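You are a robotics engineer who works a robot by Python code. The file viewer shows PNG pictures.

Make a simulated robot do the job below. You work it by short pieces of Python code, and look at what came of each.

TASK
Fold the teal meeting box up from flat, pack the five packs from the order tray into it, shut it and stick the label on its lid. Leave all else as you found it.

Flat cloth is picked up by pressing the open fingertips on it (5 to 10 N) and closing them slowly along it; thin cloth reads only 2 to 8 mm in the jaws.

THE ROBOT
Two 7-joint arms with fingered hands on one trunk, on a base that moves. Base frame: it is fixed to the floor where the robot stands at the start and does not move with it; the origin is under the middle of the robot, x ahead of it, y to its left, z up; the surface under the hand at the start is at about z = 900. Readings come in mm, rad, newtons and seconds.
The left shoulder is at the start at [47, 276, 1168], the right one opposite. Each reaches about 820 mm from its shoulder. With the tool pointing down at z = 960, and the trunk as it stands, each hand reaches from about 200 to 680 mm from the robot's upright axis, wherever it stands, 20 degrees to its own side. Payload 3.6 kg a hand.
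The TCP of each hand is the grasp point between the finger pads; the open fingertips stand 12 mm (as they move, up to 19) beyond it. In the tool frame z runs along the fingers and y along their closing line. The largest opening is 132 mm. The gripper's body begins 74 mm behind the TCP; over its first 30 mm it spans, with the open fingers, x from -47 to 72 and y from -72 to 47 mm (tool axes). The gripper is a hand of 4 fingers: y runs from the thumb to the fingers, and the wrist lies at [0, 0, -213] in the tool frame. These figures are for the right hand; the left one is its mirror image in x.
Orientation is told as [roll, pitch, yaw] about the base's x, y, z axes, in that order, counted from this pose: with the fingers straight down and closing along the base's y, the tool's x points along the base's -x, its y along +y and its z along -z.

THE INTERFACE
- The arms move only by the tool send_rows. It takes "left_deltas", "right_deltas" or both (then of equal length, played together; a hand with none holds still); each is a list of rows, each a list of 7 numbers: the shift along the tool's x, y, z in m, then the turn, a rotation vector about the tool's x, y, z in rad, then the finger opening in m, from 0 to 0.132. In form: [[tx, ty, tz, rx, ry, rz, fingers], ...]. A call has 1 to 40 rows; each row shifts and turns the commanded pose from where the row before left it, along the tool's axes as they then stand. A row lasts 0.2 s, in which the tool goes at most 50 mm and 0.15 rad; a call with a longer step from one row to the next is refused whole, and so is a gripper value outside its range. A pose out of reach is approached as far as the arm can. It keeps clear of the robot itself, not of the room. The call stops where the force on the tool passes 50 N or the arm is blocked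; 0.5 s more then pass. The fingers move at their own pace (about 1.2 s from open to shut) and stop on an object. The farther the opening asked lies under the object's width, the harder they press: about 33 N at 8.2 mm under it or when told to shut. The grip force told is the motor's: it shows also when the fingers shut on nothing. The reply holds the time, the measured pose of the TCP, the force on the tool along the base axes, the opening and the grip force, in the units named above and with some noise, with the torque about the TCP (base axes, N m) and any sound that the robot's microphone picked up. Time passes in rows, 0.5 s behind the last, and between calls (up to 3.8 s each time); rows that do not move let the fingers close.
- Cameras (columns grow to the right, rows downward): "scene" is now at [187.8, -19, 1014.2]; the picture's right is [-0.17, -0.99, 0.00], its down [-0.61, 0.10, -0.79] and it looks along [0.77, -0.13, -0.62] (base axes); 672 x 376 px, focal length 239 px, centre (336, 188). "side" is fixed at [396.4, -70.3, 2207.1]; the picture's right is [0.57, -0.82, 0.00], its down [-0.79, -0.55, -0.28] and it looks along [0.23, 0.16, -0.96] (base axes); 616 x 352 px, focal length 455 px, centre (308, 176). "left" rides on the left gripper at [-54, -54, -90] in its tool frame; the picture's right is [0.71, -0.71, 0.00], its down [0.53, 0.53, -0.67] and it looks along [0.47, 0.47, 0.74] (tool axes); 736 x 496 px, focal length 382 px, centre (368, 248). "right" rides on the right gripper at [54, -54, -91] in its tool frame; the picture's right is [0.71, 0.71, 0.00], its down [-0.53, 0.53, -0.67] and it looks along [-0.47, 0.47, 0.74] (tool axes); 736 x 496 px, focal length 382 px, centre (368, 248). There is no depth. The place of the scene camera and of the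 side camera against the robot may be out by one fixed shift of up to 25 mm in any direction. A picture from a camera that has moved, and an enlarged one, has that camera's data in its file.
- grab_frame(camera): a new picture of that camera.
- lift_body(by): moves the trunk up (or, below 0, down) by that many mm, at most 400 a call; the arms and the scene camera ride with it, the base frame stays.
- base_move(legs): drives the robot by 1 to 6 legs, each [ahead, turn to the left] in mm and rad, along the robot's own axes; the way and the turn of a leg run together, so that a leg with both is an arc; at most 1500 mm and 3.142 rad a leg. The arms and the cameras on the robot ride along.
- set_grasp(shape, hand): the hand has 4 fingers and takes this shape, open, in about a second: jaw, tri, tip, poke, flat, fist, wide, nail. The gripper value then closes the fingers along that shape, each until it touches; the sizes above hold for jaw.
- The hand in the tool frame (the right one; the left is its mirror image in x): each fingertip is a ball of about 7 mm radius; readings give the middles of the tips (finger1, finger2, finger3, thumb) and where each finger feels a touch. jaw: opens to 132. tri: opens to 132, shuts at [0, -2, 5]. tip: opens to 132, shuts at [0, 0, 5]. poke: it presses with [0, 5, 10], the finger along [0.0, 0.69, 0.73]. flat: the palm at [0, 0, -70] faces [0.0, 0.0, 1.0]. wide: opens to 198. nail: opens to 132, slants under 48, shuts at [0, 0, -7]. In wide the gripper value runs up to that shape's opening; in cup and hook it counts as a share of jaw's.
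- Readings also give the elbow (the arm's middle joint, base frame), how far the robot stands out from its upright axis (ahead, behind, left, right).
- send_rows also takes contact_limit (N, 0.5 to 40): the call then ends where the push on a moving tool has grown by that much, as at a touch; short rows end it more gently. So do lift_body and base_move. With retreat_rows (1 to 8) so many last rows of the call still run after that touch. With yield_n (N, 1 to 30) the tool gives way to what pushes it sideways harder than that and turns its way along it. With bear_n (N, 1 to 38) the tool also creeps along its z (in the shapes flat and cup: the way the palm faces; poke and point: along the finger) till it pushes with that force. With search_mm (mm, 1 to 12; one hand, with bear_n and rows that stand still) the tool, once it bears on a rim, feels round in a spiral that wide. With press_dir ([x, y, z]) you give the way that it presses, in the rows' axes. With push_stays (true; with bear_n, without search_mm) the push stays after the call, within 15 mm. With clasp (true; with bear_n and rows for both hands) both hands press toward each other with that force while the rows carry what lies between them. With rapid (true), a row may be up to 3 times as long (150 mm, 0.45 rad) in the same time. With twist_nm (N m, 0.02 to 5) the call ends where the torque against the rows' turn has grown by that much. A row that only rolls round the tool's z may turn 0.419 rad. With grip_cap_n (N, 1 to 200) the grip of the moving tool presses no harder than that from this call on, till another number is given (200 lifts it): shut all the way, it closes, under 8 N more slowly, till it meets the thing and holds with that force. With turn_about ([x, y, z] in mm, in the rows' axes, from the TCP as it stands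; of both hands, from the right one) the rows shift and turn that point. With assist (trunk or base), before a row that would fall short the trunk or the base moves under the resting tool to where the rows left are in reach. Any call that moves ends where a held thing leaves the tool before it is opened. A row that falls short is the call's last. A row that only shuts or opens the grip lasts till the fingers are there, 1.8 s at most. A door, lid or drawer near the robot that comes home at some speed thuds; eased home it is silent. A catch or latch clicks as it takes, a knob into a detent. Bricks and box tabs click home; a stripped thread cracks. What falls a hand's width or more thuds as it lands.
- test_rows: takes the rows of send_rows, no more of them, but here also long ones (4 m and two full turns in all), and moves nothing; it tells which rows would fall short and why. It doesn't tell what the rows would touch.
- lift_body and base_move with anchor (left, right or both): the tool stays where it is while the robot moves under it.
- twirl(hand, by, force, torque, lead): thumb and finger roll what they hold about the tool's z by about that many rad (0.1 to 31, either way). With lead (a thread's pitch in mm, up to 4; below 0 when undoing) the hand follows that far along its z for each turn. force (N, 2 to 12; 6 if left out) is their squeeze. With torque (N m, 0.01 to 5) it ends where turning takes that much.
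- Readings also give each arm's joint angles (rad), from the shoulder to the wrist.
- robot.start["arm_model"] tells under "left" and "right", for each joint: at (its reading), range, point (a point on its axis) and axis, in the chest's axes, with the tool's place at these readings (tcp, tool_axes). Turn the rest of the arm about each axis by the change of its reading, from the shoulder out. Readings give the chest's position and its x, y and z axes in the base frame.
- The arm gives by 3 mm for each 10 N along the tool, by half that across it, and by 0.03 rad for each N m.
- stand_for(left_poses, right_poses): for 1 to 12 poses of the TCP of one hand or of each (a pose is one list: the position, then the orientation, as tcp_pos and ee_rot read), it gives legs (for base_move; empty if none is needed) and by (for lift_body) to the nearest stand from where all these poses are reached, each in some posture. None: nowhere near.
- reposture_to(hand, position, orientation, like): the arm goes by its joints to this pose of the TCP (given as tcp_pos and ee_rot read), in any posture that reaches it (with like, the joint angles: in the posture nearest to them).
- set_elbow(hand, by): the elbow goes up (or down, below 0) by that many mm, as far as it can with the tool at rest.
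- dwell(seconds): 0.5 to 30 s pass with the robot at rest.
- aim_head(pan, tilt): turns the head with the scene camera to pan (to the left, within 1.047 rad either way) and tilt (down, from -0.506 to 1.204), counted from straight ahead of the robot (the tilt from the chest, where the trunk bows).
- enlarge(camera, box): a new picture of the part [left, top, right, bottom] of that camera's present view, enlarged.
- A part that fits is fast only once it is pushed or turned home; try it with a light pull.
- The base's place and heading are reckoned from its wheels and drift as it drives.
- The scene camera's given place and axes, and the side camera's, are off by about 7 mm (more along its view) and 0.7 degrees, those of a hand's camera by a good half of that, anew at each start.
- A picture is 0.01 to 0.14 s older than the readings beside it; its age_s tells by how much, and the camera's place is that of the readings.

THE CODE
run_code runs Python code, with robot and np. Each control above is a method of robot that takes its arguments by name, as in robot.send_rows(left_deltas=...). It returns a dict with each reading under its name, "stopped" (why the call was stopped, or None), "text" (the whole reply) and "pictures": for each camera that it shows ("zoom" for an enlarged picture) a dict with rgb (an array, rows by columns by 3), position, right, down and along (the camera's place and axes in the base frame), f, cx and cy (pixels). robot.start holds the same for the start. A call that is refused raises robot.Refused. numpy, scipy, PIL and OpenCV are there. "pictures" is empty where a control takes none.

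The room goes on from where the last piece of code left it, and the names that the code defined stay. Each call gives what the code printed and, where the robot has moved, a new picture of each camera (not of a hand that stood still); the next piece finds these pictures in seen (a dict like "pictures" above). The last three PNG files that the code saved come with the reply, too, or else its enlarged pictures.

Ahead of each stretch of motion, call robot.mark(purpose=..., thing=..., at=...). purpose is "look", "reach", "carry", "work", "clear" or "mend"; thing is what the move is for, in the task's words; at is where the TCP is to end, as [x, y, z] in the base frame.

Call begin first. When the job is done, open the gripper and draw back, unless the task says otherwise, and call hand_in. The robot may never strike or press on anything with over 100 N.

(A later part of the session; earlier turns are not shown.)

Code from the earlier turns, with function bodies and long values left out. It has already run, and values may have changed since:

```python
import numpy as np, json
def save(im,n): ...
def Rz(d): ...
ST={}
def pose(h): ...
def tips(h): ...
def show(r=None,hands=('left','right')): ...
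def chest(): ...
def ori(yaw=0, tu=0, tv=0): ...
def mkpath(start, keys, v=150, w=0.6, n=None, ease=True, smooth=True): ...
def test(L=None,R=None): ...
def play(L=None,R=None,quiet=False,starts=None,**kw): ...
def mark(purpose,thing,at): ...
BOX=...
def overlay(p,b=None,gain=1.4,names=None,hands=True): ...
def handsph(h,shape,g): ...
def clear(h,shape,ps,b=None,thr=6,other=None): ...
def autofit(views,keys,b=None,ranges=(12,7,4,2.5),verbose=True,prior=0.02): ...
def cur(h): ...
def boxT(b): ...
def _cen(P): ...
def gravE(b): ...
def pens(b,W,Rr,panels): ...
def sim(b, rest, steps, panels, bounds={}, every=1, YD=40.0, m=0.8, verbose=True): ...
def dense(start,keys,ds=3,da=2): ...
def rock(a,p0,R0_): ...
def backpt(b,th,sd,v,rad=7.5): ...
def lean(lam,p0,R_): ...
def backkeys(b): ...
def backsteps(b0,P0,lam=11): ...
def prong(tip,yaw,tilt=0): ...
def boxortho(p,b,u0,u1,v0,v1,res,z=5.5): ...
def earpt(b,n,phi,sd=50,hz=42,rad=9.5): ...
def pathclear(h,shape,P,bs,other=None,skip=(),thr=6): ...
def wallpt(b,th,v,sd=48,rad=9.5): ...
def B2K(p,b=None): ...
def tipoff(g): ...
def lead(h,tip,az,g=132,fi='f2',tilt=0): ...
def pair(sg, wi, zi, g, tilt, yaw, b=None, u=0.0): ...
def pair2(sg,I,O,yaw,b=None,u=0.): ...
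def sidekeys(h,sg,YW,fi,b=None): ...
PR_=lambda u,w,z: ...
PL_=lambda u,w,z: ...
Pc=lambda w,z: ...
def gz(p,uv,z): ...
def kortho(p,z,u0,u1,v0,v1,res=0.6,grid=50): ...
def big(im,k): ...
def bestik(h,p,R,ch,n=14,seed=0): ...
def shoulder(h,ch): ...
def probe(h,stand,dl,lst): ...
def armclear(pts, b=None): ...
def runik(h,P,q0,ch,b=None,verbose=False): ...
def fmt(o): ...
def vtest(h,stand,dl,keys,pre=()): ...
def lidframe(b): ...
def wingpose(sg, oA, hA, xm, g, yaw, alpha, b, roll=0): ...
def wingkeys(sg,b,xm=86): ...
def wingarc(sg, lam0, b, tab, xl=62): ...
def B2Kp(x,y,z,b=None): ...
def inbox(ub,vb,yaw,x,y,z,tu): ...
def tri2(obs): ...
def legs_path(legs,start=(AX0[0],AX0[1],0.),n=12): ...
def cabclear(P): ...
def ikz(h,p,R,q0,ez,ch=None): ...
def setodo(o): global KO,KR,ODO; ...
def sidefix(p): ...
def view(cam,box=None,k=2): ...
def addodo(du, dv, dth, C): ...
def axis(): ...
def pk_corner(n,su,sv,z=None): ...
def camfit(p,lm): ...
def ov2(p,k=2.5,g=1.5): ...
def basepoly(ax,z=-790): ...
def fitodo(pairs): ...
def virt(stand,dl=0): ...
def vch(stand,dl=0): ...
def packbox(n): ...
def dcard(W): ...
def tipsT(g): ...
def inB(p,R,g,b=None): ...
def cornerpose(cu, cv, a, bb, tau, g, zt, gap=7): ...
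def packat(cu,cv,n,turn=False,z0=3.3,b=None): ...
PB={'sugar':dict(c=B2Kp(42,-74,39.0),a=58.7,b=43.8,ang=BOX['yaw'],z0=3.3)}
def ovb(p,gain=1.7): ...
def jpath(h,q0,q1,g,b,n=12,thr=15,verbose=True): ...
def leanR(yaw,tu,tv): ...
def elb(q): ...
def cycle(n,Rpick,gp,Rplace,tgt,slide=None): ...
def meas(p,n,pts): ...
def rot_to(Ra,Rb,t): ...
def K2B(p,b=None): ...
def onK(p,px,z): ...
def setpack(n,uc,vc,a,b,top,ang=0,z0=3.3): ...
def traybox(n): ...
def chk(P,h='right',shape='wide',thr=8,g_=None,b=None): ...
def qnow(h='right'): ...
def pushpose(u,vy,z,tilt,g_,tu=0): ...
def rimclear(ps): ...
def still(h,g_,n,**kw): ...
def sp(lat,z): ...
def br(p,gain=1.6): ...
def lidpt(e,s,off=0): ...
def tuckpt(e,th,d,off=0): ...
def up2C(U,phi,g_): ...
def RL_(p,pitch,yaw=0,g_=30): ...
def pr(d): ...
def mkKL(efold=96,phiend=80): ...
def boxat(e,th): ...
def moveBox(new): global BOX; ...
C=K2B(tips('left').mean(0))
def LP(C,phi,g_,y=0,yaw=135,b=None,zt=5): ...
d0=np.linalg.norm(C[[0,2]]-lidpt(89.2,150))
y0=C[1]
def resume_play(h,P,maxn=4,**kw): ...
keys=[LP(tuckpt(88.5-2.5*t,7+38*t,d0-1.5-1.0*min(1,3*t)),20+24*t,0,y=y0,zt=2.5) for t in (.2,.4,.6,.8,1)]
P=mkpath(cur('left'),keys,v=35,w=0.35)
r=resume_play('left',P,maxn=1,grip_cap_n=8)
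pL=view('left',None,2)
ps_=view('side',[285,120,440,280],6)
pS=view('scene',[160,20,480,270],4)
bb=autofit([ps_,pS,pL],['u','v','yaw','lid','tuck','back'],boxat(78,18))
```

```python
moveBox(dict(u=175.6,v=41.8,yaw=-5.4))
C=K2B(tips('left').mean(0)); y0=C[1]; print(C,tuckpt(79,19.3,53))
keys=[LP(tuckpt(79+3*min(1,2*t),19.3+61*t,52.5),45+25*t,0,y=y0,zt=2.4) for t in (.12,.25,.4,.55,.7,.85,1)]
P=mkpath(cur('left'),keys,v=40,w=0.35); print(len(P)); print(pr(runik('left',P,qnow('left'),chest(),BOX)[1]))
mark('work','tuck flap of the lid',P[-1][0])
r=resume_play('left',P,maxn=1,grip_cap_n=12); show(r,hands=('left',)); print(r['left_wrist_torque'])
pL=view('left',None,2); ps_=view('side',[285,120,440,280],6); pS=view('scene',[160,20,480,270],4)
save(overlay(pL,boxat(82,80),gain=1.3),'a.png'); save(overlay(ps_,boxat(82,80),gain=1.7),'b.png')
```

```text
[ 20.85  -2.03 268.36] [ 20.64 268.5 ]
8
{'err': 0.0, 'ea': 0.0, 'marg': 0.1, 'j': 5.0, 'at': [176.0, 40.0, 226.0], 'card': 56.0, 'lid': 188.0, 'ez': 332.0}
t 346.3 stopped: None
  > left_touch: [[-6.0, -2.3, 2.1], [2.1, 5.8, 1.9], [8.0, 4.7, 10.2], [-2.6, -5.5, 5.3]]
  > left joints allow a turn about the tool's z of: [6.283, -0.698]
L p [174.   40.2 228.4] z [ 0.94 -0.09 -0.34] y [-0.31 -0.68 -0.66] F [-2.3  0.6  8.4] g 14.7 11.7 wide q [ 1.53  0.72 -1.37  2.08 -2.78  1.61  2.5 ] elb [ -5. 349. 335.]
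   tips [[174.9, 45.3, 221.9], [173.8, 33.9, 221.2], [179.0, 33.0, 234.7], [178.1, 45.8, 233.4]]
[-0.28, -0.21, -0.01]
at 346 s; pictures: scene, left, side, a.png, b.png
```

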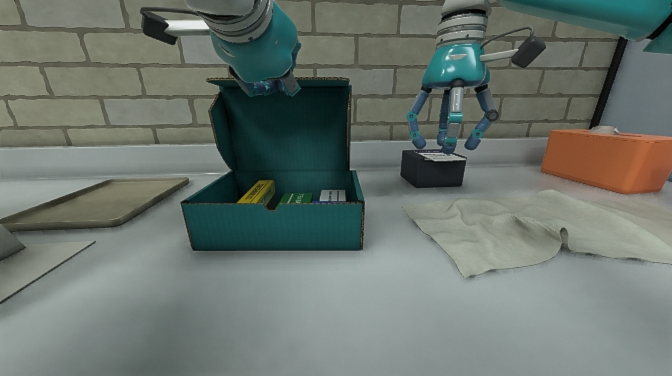

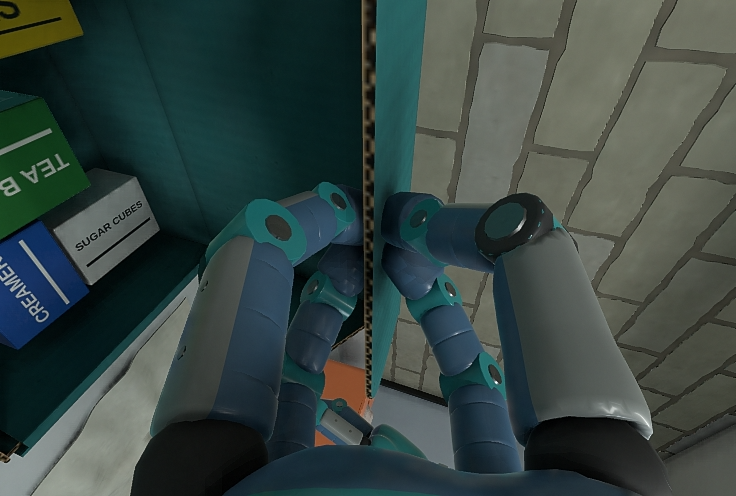

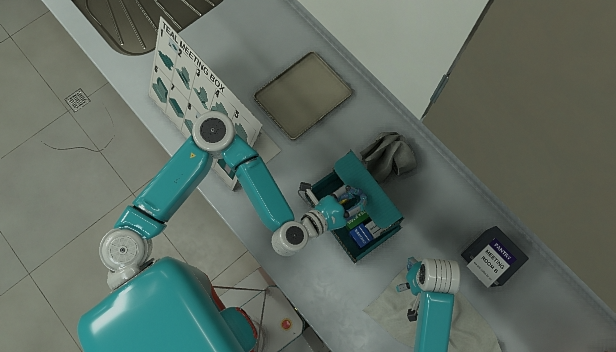

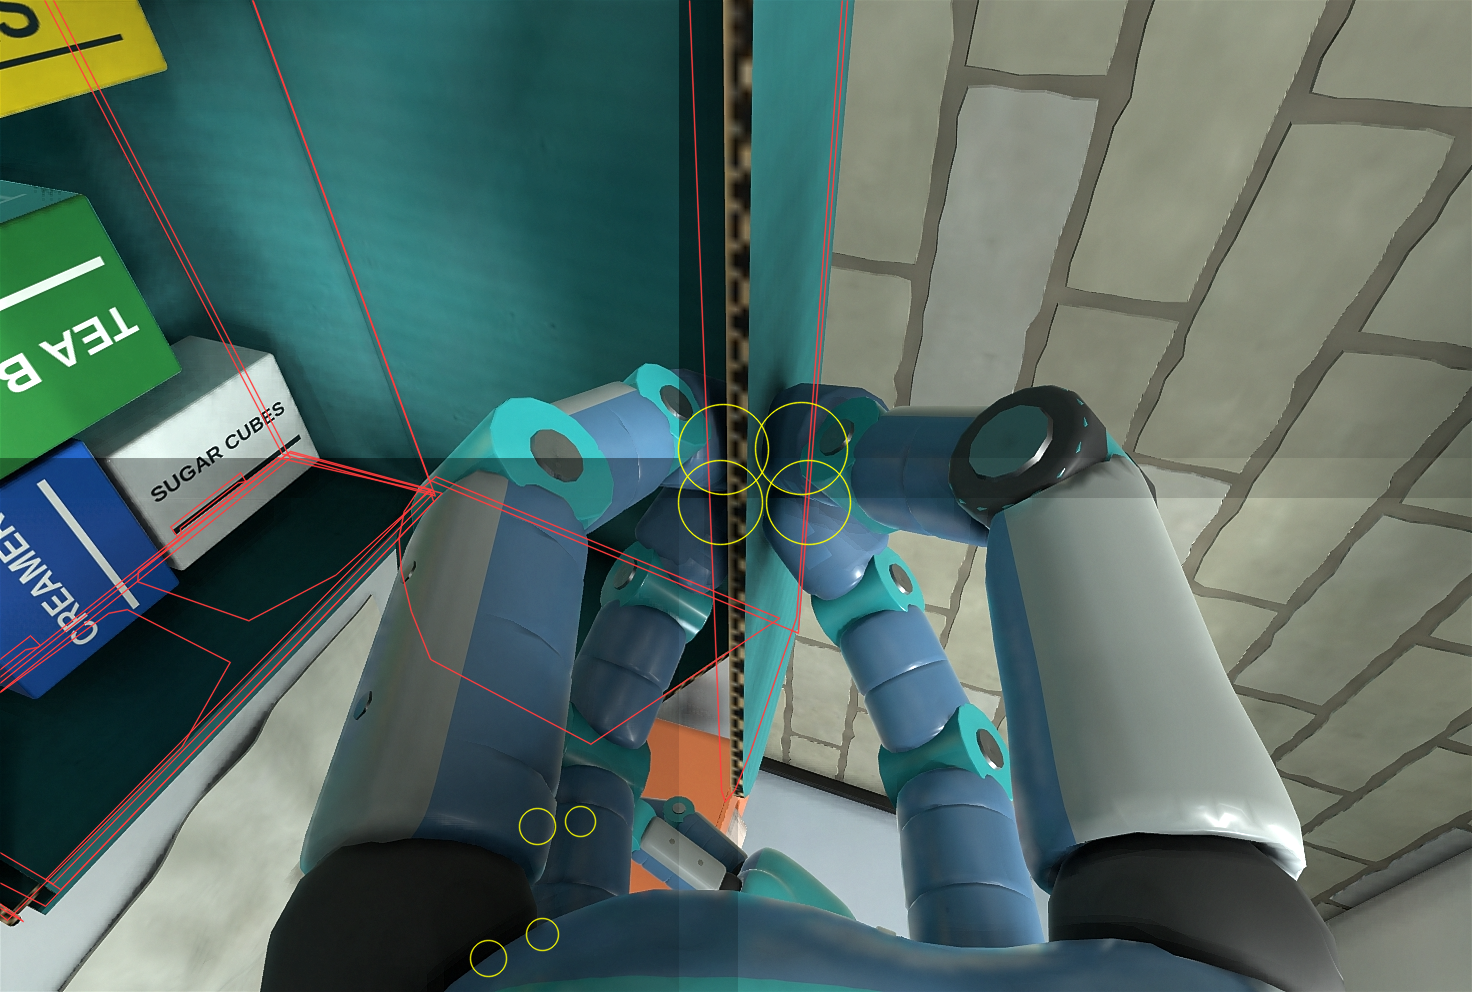

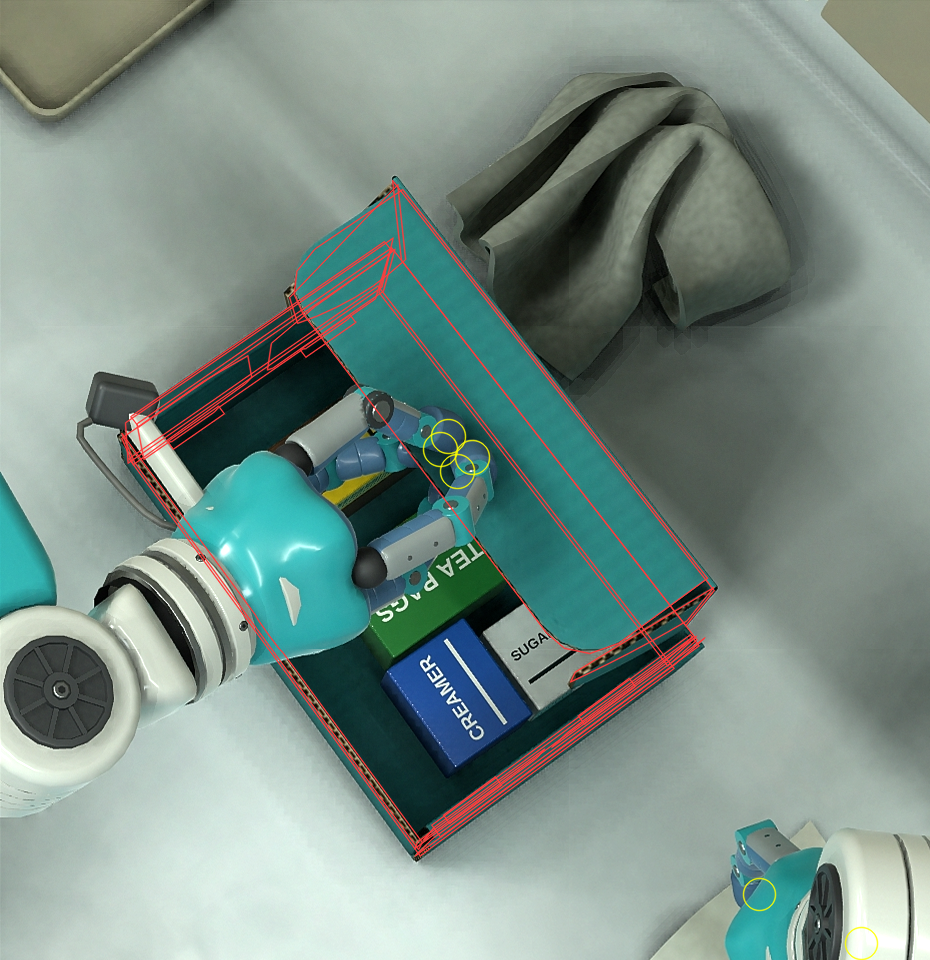

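```python
bb=autofit([ps_,pS,pL],['u','v','yaw','lid','tuck'],boxat(82,78))
e1=90-bb['lid']-0.4; th1=bb['tuck']; C=K2B(tips('left').mean(0)); d1=np.linalg.norm(C[[0,2]]-lidpt(e1,150)); print(C,tuckpt(e1,th1,d1),d1)
def UP(e,th,d,phi,g_,y=None,off=7.9): return LP(up2C(tuckpt(e,th,d,off),phi,g_),phi,g_,y=y0 if y is None else y)
keys=[LP(tuckpt(82.5,87,52),73,0,y=y0,zt=2.4),LP(tuckpt(83,95,51.5),76,0,y=y0,zt=2.4)]
P=mkpath(cur('left'),keys,v=40,w=0.35)
seqU=[(83,97,48.5,76,24),(82,100,47.5,75,46),(77,106,46,72,46),(69,111,44.5,67,46),(60,113,43,62,46),(50,112,41.5,57,46)]
P2=mkpath((P[-1][0],P[-1][1],8),[UP(*s) for s in seqU],v=55,w=0.4)
print(len(P),len(P2),pr(runik('left',P+P2,qnow('left'),chest(),BOX)[1])); t_=test(P+P2,None)
for s in seqU+[(40,110,40.5,54,46),(30,107,39.5,51,46),(22,103,39,50,46)]:
    print(s,clear('left','wide',UP(*s),boxat(s[0],s[1]),thr=8))
```

```text
{'u': (175.6, 1.0), 'v': (42.5, 0.5), 'yaw': (-5.6, 0.3), 'lid': (8.2, 0.4), 'tuck': (77.1, 0.7)} n 258 med 0.47
[  1.07  -2.23 227.81] [  1.07 227.76] 52.648858961413495
3 11 {'err': 0.0, 'ea': 0.0, 'marg': 0.0, 'j': 5.0, 'at': [179.0, 39.0, 217.0], 'card': 55.0, 'lid': 184.0, 'ez': 330.0}
TEST every row is in reach
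left fingertips at the last pose, as now bent (base frame): [[604.0, 22.0, 1032.0], [600.0, 11.0, 1031.0], [607.0, 8.0, 1042.0], [609.0, 20.0, 1042.0]]
(83, 97, 48.5, 76, 24) [('f1d', 'tuck', 5.6), ('f2d', 'tuck', 5.6), ('f3T', 'tuck', -1.5), ('thT', 'tuck', -1.5)]
(82, 100, 47.5, 75, 46) [('f3T', 'tuck', -1.6), ('thT', 'tuck', -1.6)]
(77, 106, 46, 72, 46) [('f3T', 'tuck', -1.7), ('thT', 'tuck', -1.7)]
(69, 111, 44.5, 67, 46) [('f3T', 'tuck', -1.8), ('thT', 'tuck', -1.8)]
(60, 113, 43, 62, 46) [('f3T', 'tuck', -1.8), ('thT', 'tuck', -1.8)]
(50, 112, 41.5, 57, 46) [('f3T', 'tuck', -1.8), ('thT', 'tuck', -1.8)]
(40, 110, 40.5, 54, 46) [('f3T', 'tuck', -1.8), ('thT', 'tuck', -1.8)]
(30, 107, 39.5, 51, 46) [('f1T', 'front', 5.3), ('f2T', 'front', 5.3), ('f3T', 'tuck', -1.8), ('thT', 'tuck', -1.8)]
(22, 103, 39, 50, 46) [('f3T', 'tuck', -1.7), ('thT', 'tuck', -1.7)]
at 346 s; pictures: scene, side
```

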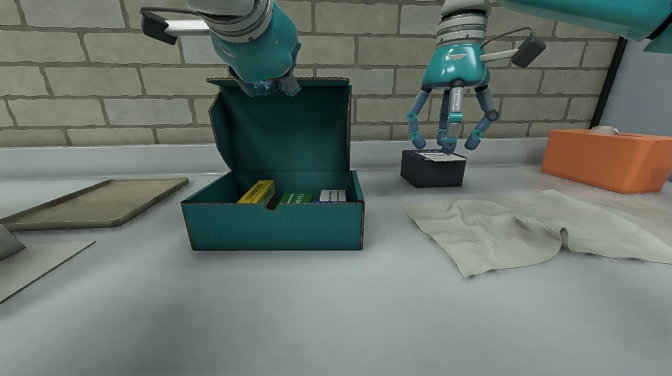

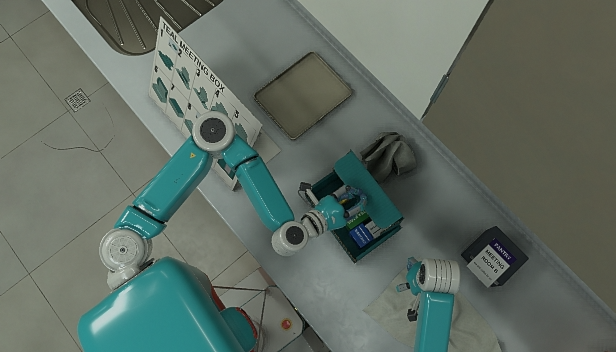

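```python
rowsU=[(83,96,49,76,14),(83,97,48.7,76,20),(82.7,98,48.4,75.7,26),(82.4,99,48.1,75.4,32),(82,100,47.8,75,39),(81.3,101.5,47.5,74.5,46),(79.5,104,46.8,73.3,46),(77,106.5,46,72,46),(73.5,109,45.3,70,46),(70,110.5,44.7,67.8,46),(68,111,44.4,66.6,46)]
P2=[UP(*s) for s in rowsU]
r=resume_play('left',P,maxn=1,grip_cap_n=12); print(r['left_contact_force'],K2B(pose('left')[0]))
r=play(P2,None,grip_cap_n=200); print(r['left_wrist_torque'])
pL=view('left',None,2); ps_=view('side',[285,120,440,280],6); pS=view('scene',[160,20,480,270],4)
bb=autofit([ps_,pS,pL],['u','v','yaw','lid','tuck'],boxat(68,111))
save(overlay(pL,bb,gain=1.3),'a.png'); save(overlay(ps_,bb,gain=1.7),'b.png'); save(overlay(pS,bb,gain=1.4),'c.png')
```

```text
[-2.6, 0.0, 10.6] [  4.2   -2.39 215.1 ]
t 350.3 stopped: None
  > left_touch: [-, -, [28.0, 4.6, 12.9], -]
  > left joints allow a turn about the tool's z of: [3.142, -0.524]
L p [143.4  43.8 170.4] z [ 0.91 -0.09 -0.4 ] y [-0.35 -0.68 -0.65] F [-0.8 -0.2  3.7] g 46.5 0.0 wide q [ 1.64  0.69 -1.63  2.15 -2.73  1.6   2.76] elb [ -1. 331. 360.]
   tips [[141.7, 65.6, 149.1], [137.4, 23.4, 148.7], [154.5, 20.7, 187.6], [158.5, 64.8, 187.6]]
[-0.11, -0.1, -0.05]
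{'u': (175.1, 0.8), 'v': (42.2, 0.5), 'yaw': (-5.2, 0.4), 'lid': (21.6, 0.4), 'tuck': (112.6, 1.1)} n 215 med 0.51
at 350 s; pictures: scene, left, side, a.png, b.png, c.png
```

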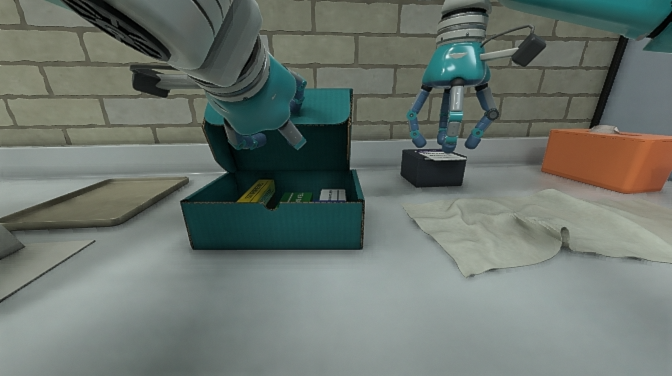

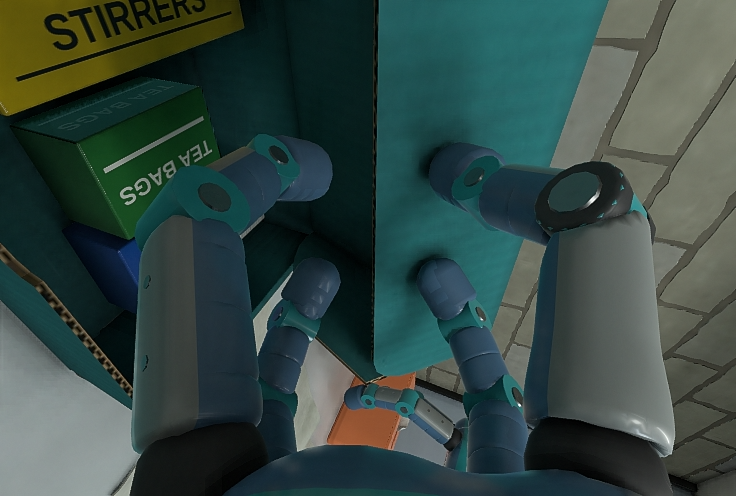

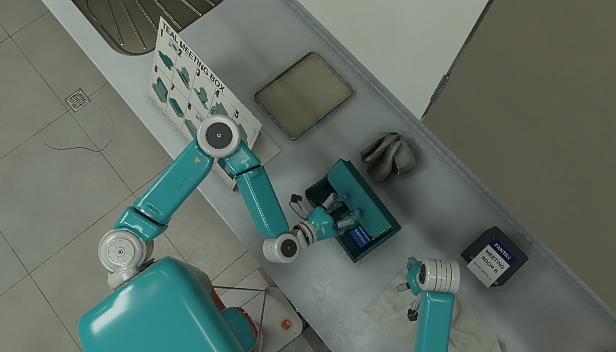

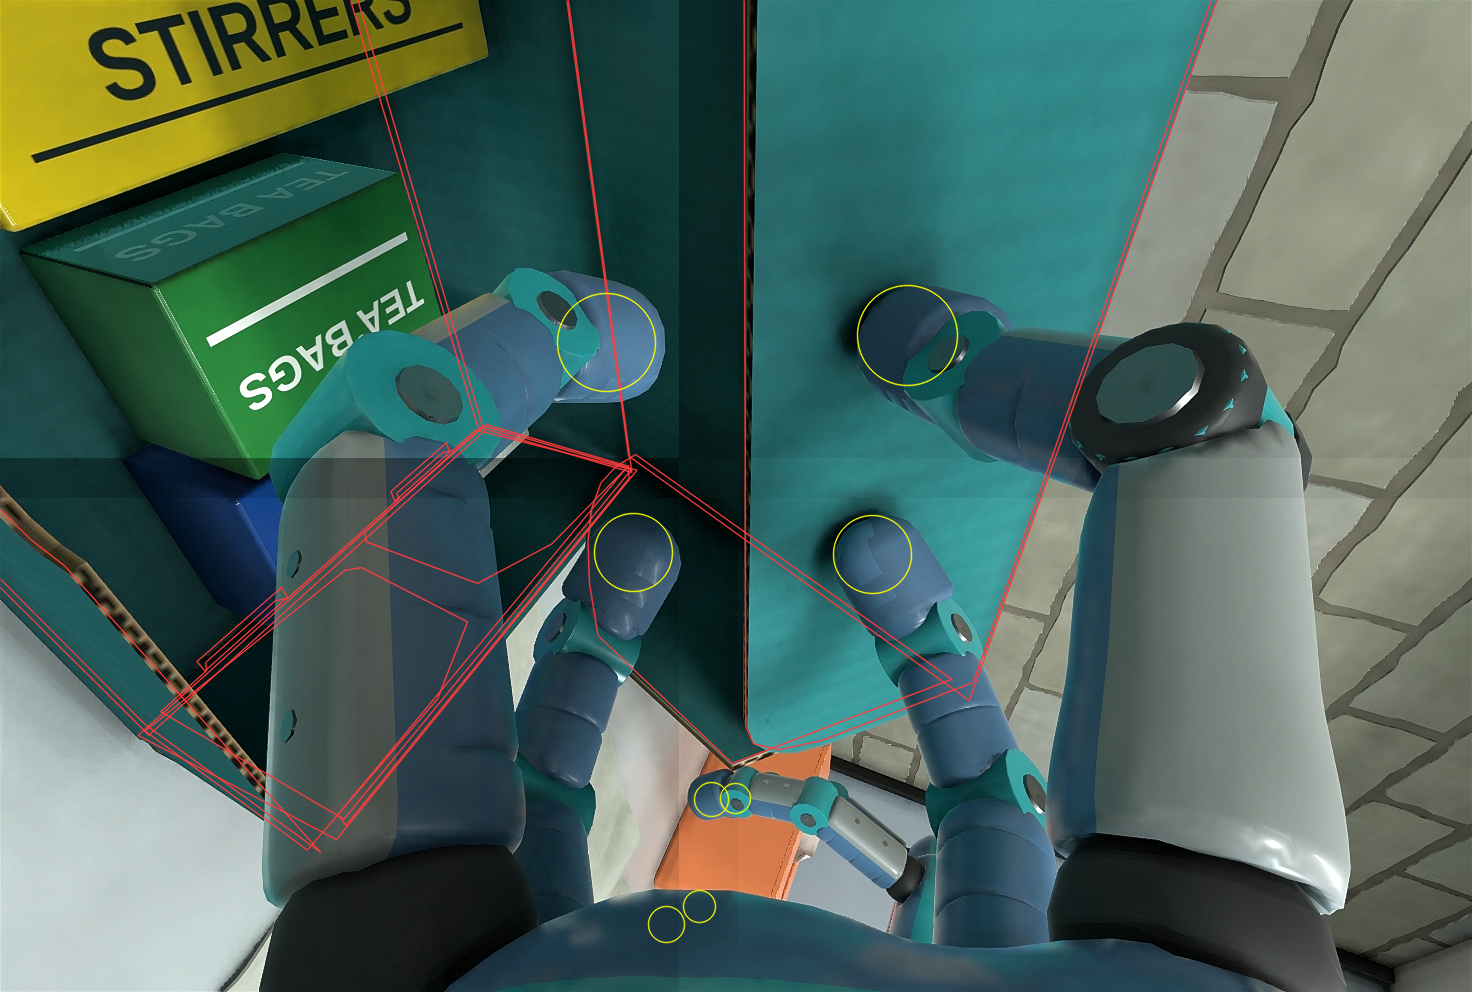

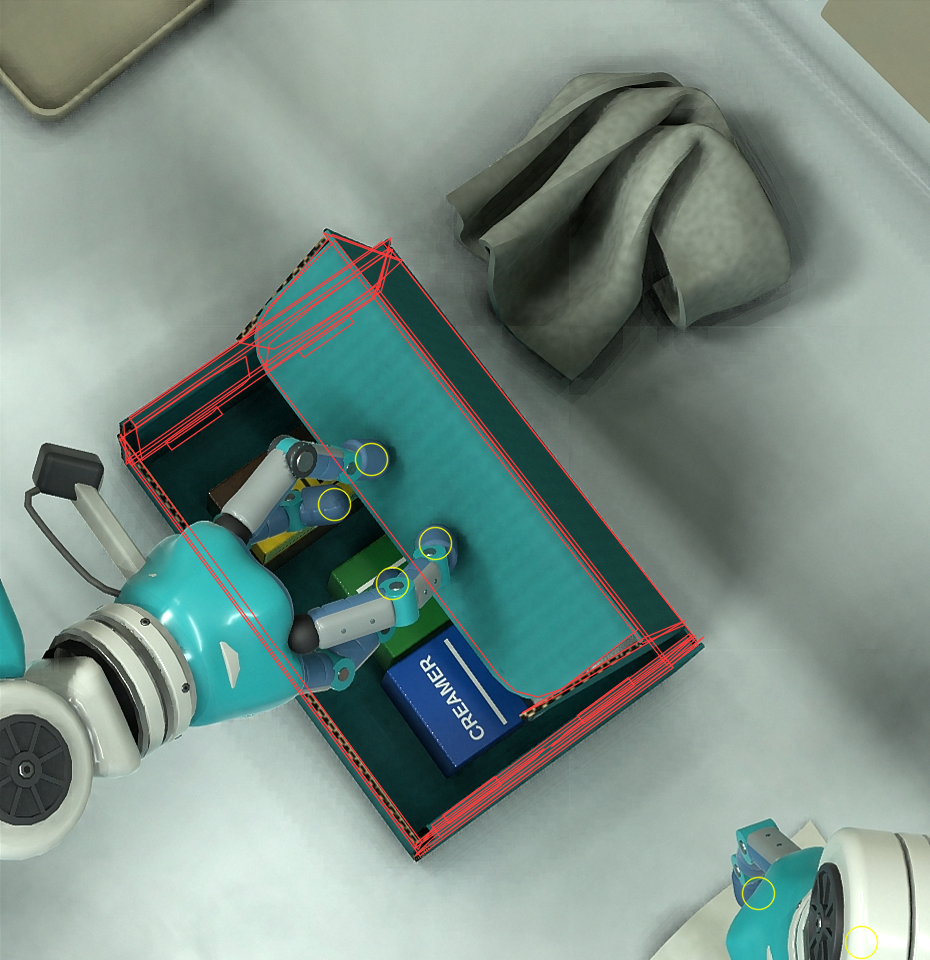

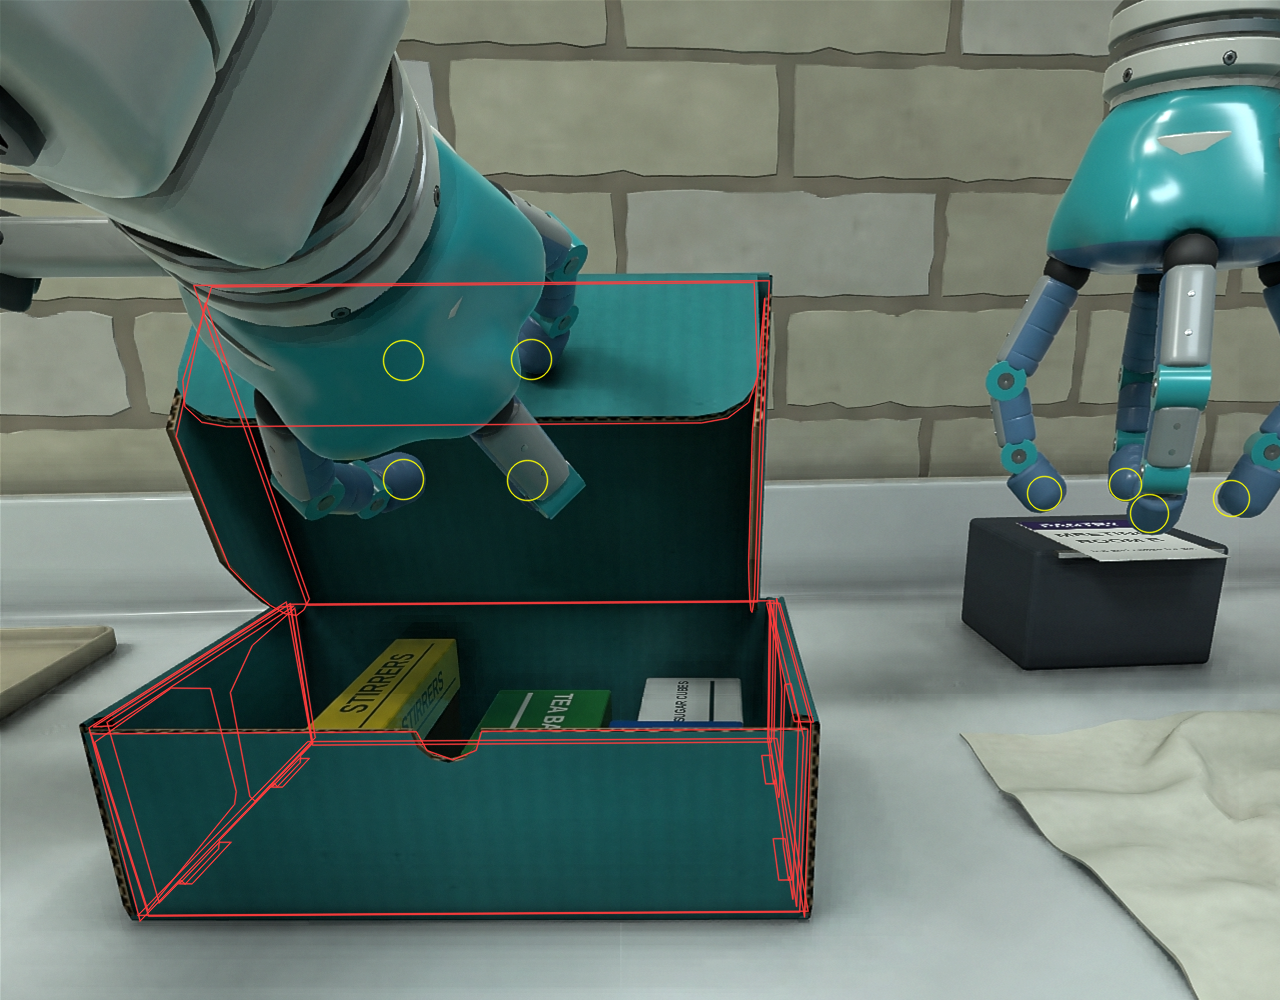

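```python
moveBox(dict(u=175.4,v=42.2,yaw=-5.4))
U=K2B(tips('left')[2:].mean(0)); e1=68.0; th1=112.4
F_=lidpt(e1,150); a_=np.radians(e1-th1); dvec=np.array([-np.cos(a_),np.sin(a_)]); nvec=np.array([np.sin(a_),np.cos(a_)])
print('d,off',(U[[0,2]]-F_)@dvec,(U[[0,2]]-F_)@nvec,U[1])
def RP(e,s,y,off=0,g_=16,yaw=45,tu=0,tv=20):
    R_=ori(yaw,tu,tv); tt=np.array([R_@t for t in tipsT(g_).values()])
    n=np.array([np.sin(np.radians(e)),0,np.cos(np.radians(e))]); lo=tt[np.argmin(tt@n)]
    c=lidpt(e,s,7.9+off); return inB(np.array([c[0],y,c[1]])-lo,R_,g_)
seqL=[(60,112.5,43,62,46),(50,111,41.7,57,46),(38,108,40.3,53,46)]
PL=mkpath(cur('left'),[UP(*s) for s in seqL],v=50,w=0.4)
hovR=RP(38,92,-62,off=14)
PR=mkpath(cur('right'),[(np.array([168.,-150,190]),ori(10,0,8),35),(hovR[0]+[6,-25,28],ori(34,0,17),19),hovR],n=len(PL))
print(len(PL),len(PR),hovR[0])
es=np.interp(np.arange(len(PL)),[0,len(PL)-1],[66,38])
for a,b_,e in zip(PL,PR,es):
    print(round(e),b_[0].round(0),round(b_[2]),clear('right','wide',b_,boxat(e+4,111),thr=14,other=('left','wide',a)) if False else clear('right','wide',b_,boxat(e+4,111),thr=14))
def hh(a,b_,sa='wide',sb='wide'):
    pa,ra,na=handsph('left',sa,a[2]); pb,rb,nb=handsph('right',sb,b_[2]); A_1=a[0]+pa@a[1].T; B_1=b_[0]+pb@b_[1].T
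    D=np.linalg.norm(A_1[:,None]-B_1[None],axis=2)-ra[:,None]-rb[None]; i,j=np.unravel_index(D.argmin(),D.shape); return round(D.min()),na[i],nb[j]
for e,th in [(38,108),(30,106),(21,103),(10,97),(0,90)]:
    b_=RP(e,92,-62); print(e,b_[0].round(0),clear('right','wide',b_,boxat(e,th),thr=6),hh(UP(max(e,21),max(th,103),39.5,51,46),b_))
print(pr(runik('right',PR+[RP(e,92,-62) for e in (38,30,20,10,0)],qnow(),chest(),BOX)[1])); t_=test(PL,PR)
```

```text
d,off 46.55220216611731 7.777769902061868 -1.253103987015272
9 10 [197.81 -13.9  157.72]
66 [ 155. -203.  149.] 51 []
62 [ 157. -195.  166.] 47 []
59 [ 160. -181.  179.] 43 []
56 [ 164. -165.  188.] 38 []
52 [ 169. -146.  190.] 34 []
48 [ 180. -118.  190.] 30 []
45 [194. -82. 189.] 25 []
42 [203. -49. 187.] 21 []
38 [202. -24. 173.] 17 []
38 [189. -13. 147.] [('f1T', 'lid', -1.1), ('f2T', 'lid', 4.7)] (54, 'f3d', 'f2d')
30 [181. -12. 137.] [('f1T', 'lid', -1.1), ('f2T', 'lid', 5.3)] (57, 'f3d', 'f2d')
21 [174. -12. 124.] [('f1T', 'lid', -1.1), ('f2T', 'lid', 5.7)] (60, 'f3d', 'f2d')
10 [168. -11. 108.] [('f1T', 'lid', -1.1), ('thT', 'lid', 2.5)] (48, 'f3d', 'f2d')
0 [165. -11.  92.] [('f1T', 'lid', -1.1), ('thT', 'lid', -1.2)] (40, 'f3T', 'f2d')
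{'err': 0.0, 'ea': 0.0, 'marg': 0.03, 'j': 6.0, 'at': [155.0, -203.0, 149.0], 'card': 361.0, 'lid': 30.0, 'ez': 228.0}
TEST every row is in reach
left fingertips at the last pose, as now bent (base frame): [[585.0, 45.0, 998.0], [572.0, 5.0, 998.0], [596.0, -4.0, 1032.0], [609.0, 37.0, 1032.0]]
right fingertips at the last pose, as now bent (base frame): [[643.0, -74.0, 1046.0], [657.0, -32.0, 1062.0], [701.0, -47.0, 1062.0], [687.0, -89.0, 1046.0]]
at 350 s; pictures: scene, side
```

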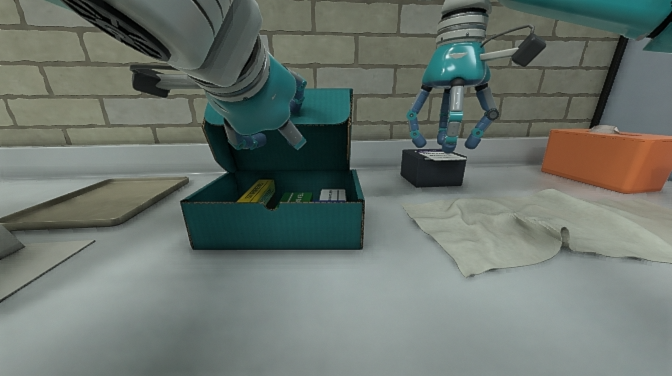

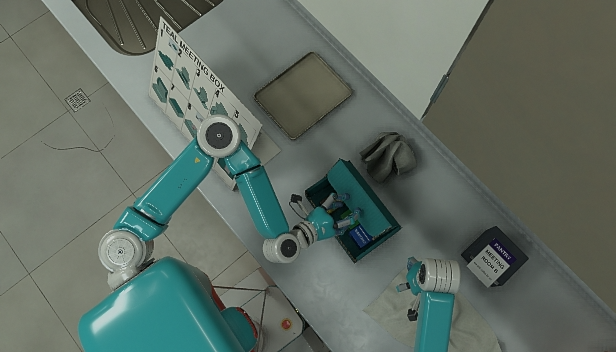

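```python
y0=-1.3
seqL=[(60,112.5,45,62,46),(50,111,43.7,57,46),(38,108,42.3,53,46)]
PL=mkpath(cur('left'),[UP(*s) for s in seqL],v=50,w=0.4,n=10)
mark('work','lid of the teal meeting box',PL[-1][0])
r=play(PL,PR); print(r['left_wrist_torque'])
pL=view('left',None,2); pR=view('right',None,2); ps_=view('side',[285,120,440,280],6); pS=view('scene',[160,20,480,270],4)
bb=autofit([ps_,pS,pL],['u','v','yaw','lid','tuck'],boxat(38,108))
save(overlay(pL,bb,gain=1.3),'a.png'); save(overlay(ps_,bb,gain=1.7),'b.png'); save(overlay(pR,bb,gain=1.4),'c.png')
```

```text
t 352.7 stopped: None
  > right_touch: [-, -, [-45.6, 4.2, -28.9], -]
  > left joints allow a turn about the tool's z of: [3.316, -0.698]
  > right joints allow a turn about the tool's z of: [4.538, -1.396]
L p [ 96.8  49.7 115.8] z [ 0.8  -0.07 -0.6 ] y [-0.49 -0.66 -0.57] F [-0.2  0.6  0.4] g 46.2 0.1 wide q [ 1.57  0.66 -1.59  2.22 -2.56  1.61  2.76] elb [  1. 329. 336.]
   tips [[90.1, 72.0, 96.1], [86.0, 29.8, 95.5], [112.4, 27.2, 128.5], [115.4, 70.4, 129.6]]
R p [198.4 -14.5 158.7] z [ 0.03  0.34 -0.94] y [-0.64  0.73  0.24] F [-0.2 -1.3 -0.3] g 14.2 0.1 wide q [ 1.53  0.21 -0.85  0.8   1.44 -1.55 -1.51] elb [ -37. -254.  301.]
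   tips [[189.0, -20.7, 151.9], [190.6, -4.1, 156.3], [208.2, -6.4, 157.5], [207.5, -23.0, 151.4]]
[0.0, 0.0, 0.01]
{'u': (177.6, 1.7), 'v': (54.4, 1.0), 'yaw': (-6.0, 0.7), 'lid': (55.4, 0.6), 'tuck': (114.6, 2.0)} n 70 med 1.11
at 353 s; pictures: scene, right, left, side, a.png, b.png, c.png
```

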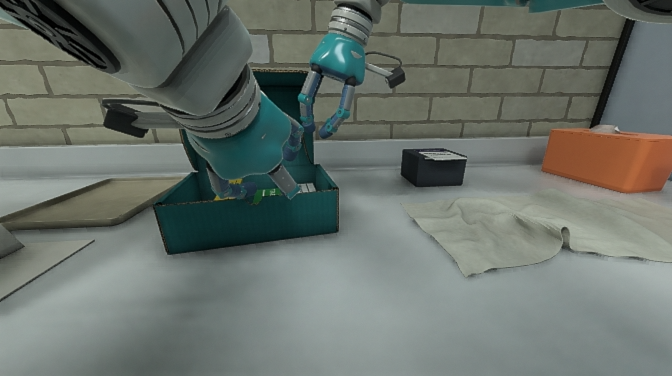

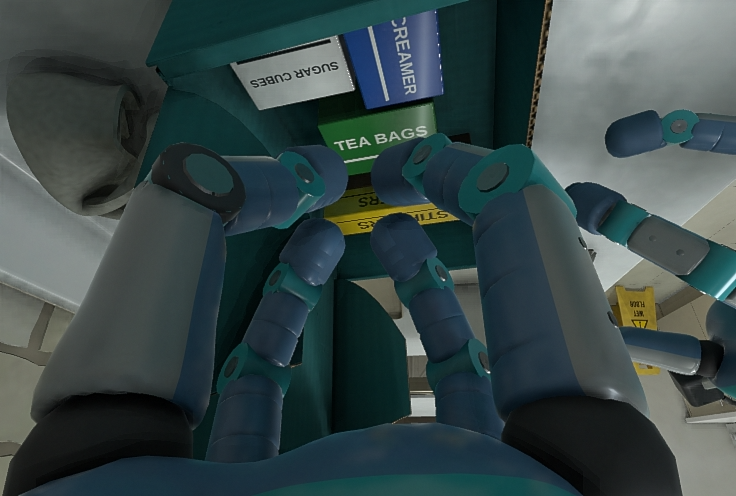

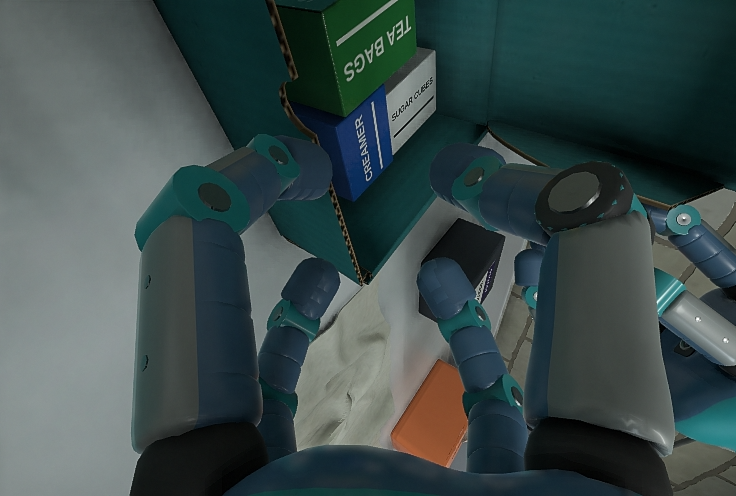

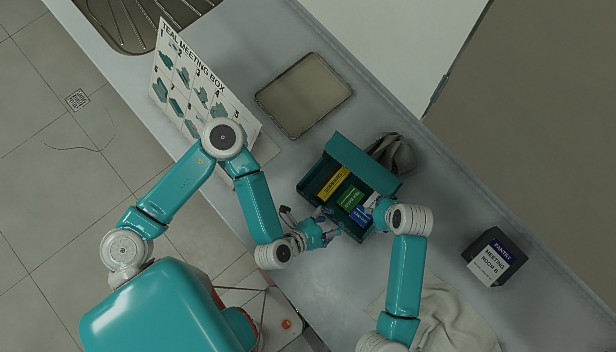

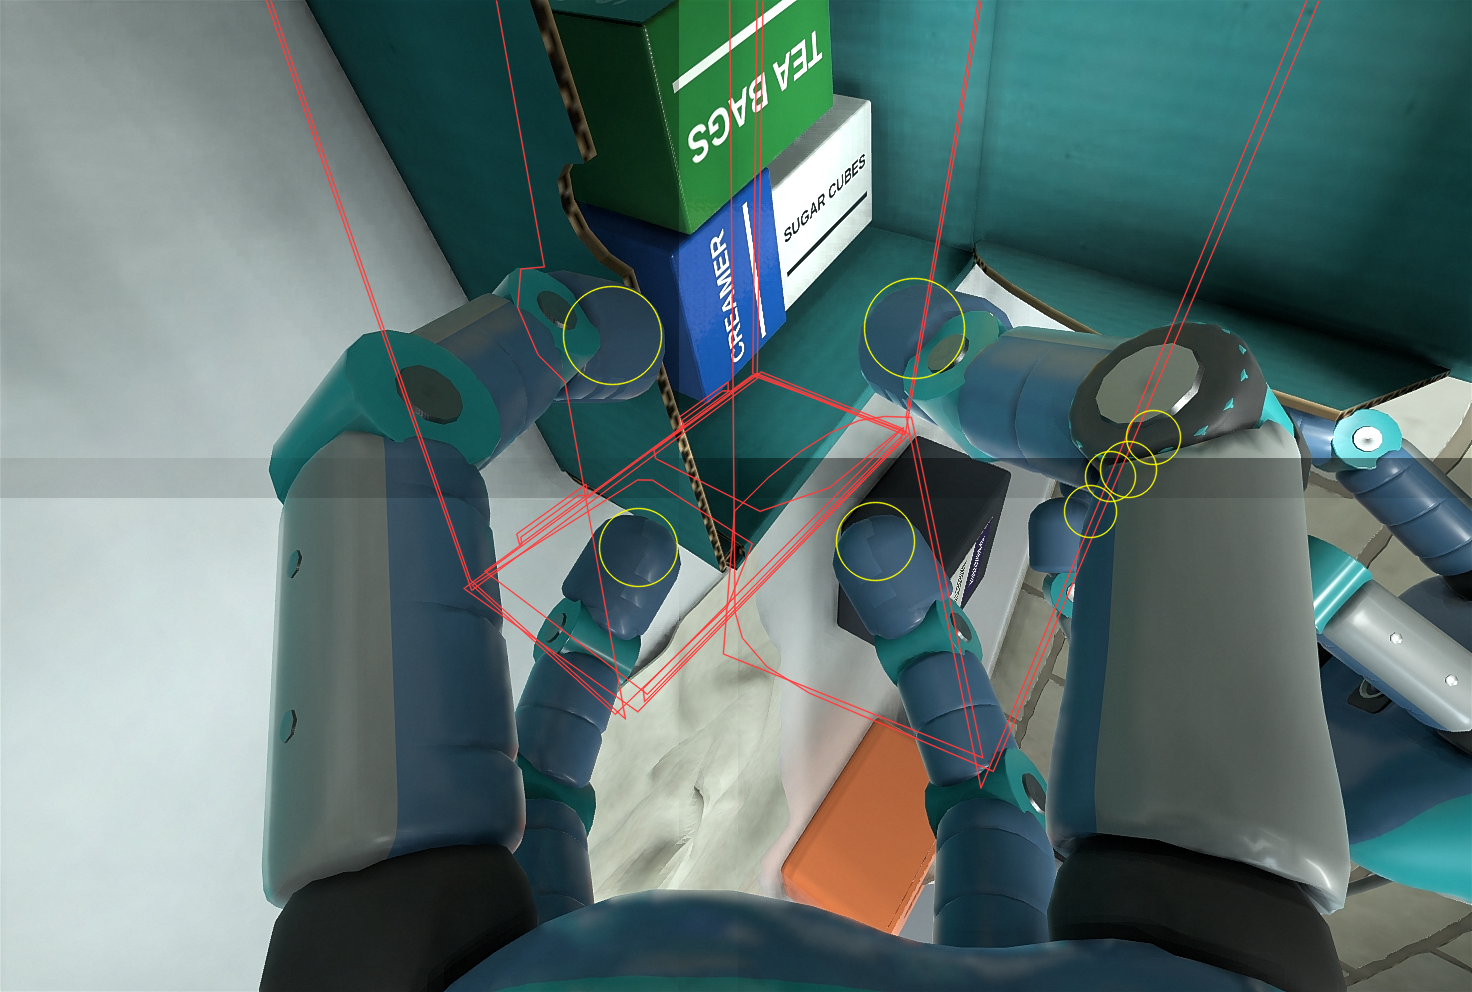

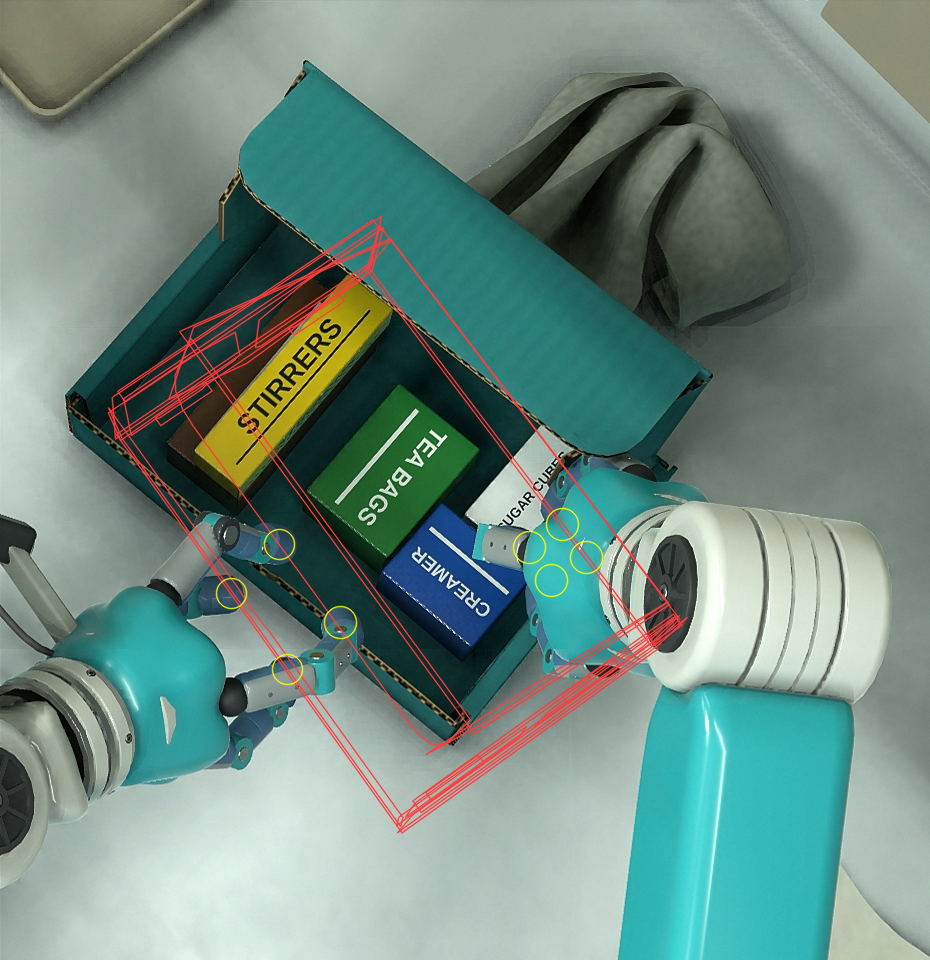

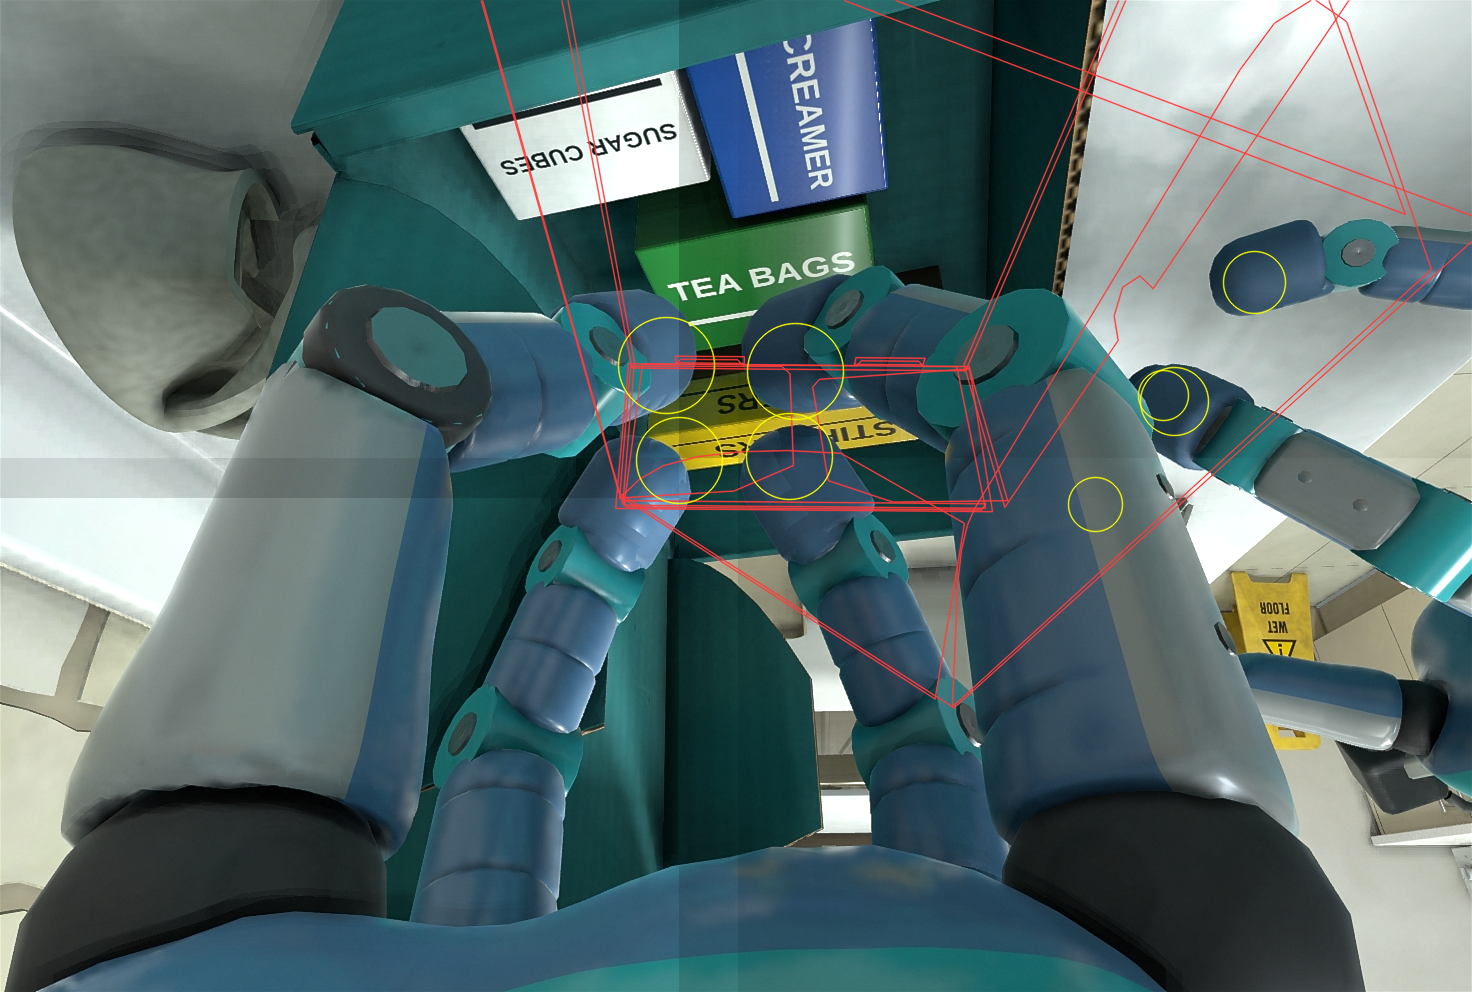

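```python
ps_=view('side',[280,115,440,275],6)
cs=[onK(ps_,px,z) for px,z in [((98,428),77),((484,773),77)]]; print(cs)
b1=boxat(86,72); b1.update(u=185,v=85,yaw=12)
save(br(ps_,1.8),'b.png'); save(br(pS,1.6),'c.png'); save(overlay(ps_,b1,gain=1.7),'a.png')
```

```text
[array([ 96.51, 193.63,  77.  ]), array([123.42, -42.29,  77.  ])]
at 353 s; pictures: b.png, c.png, a.png
```

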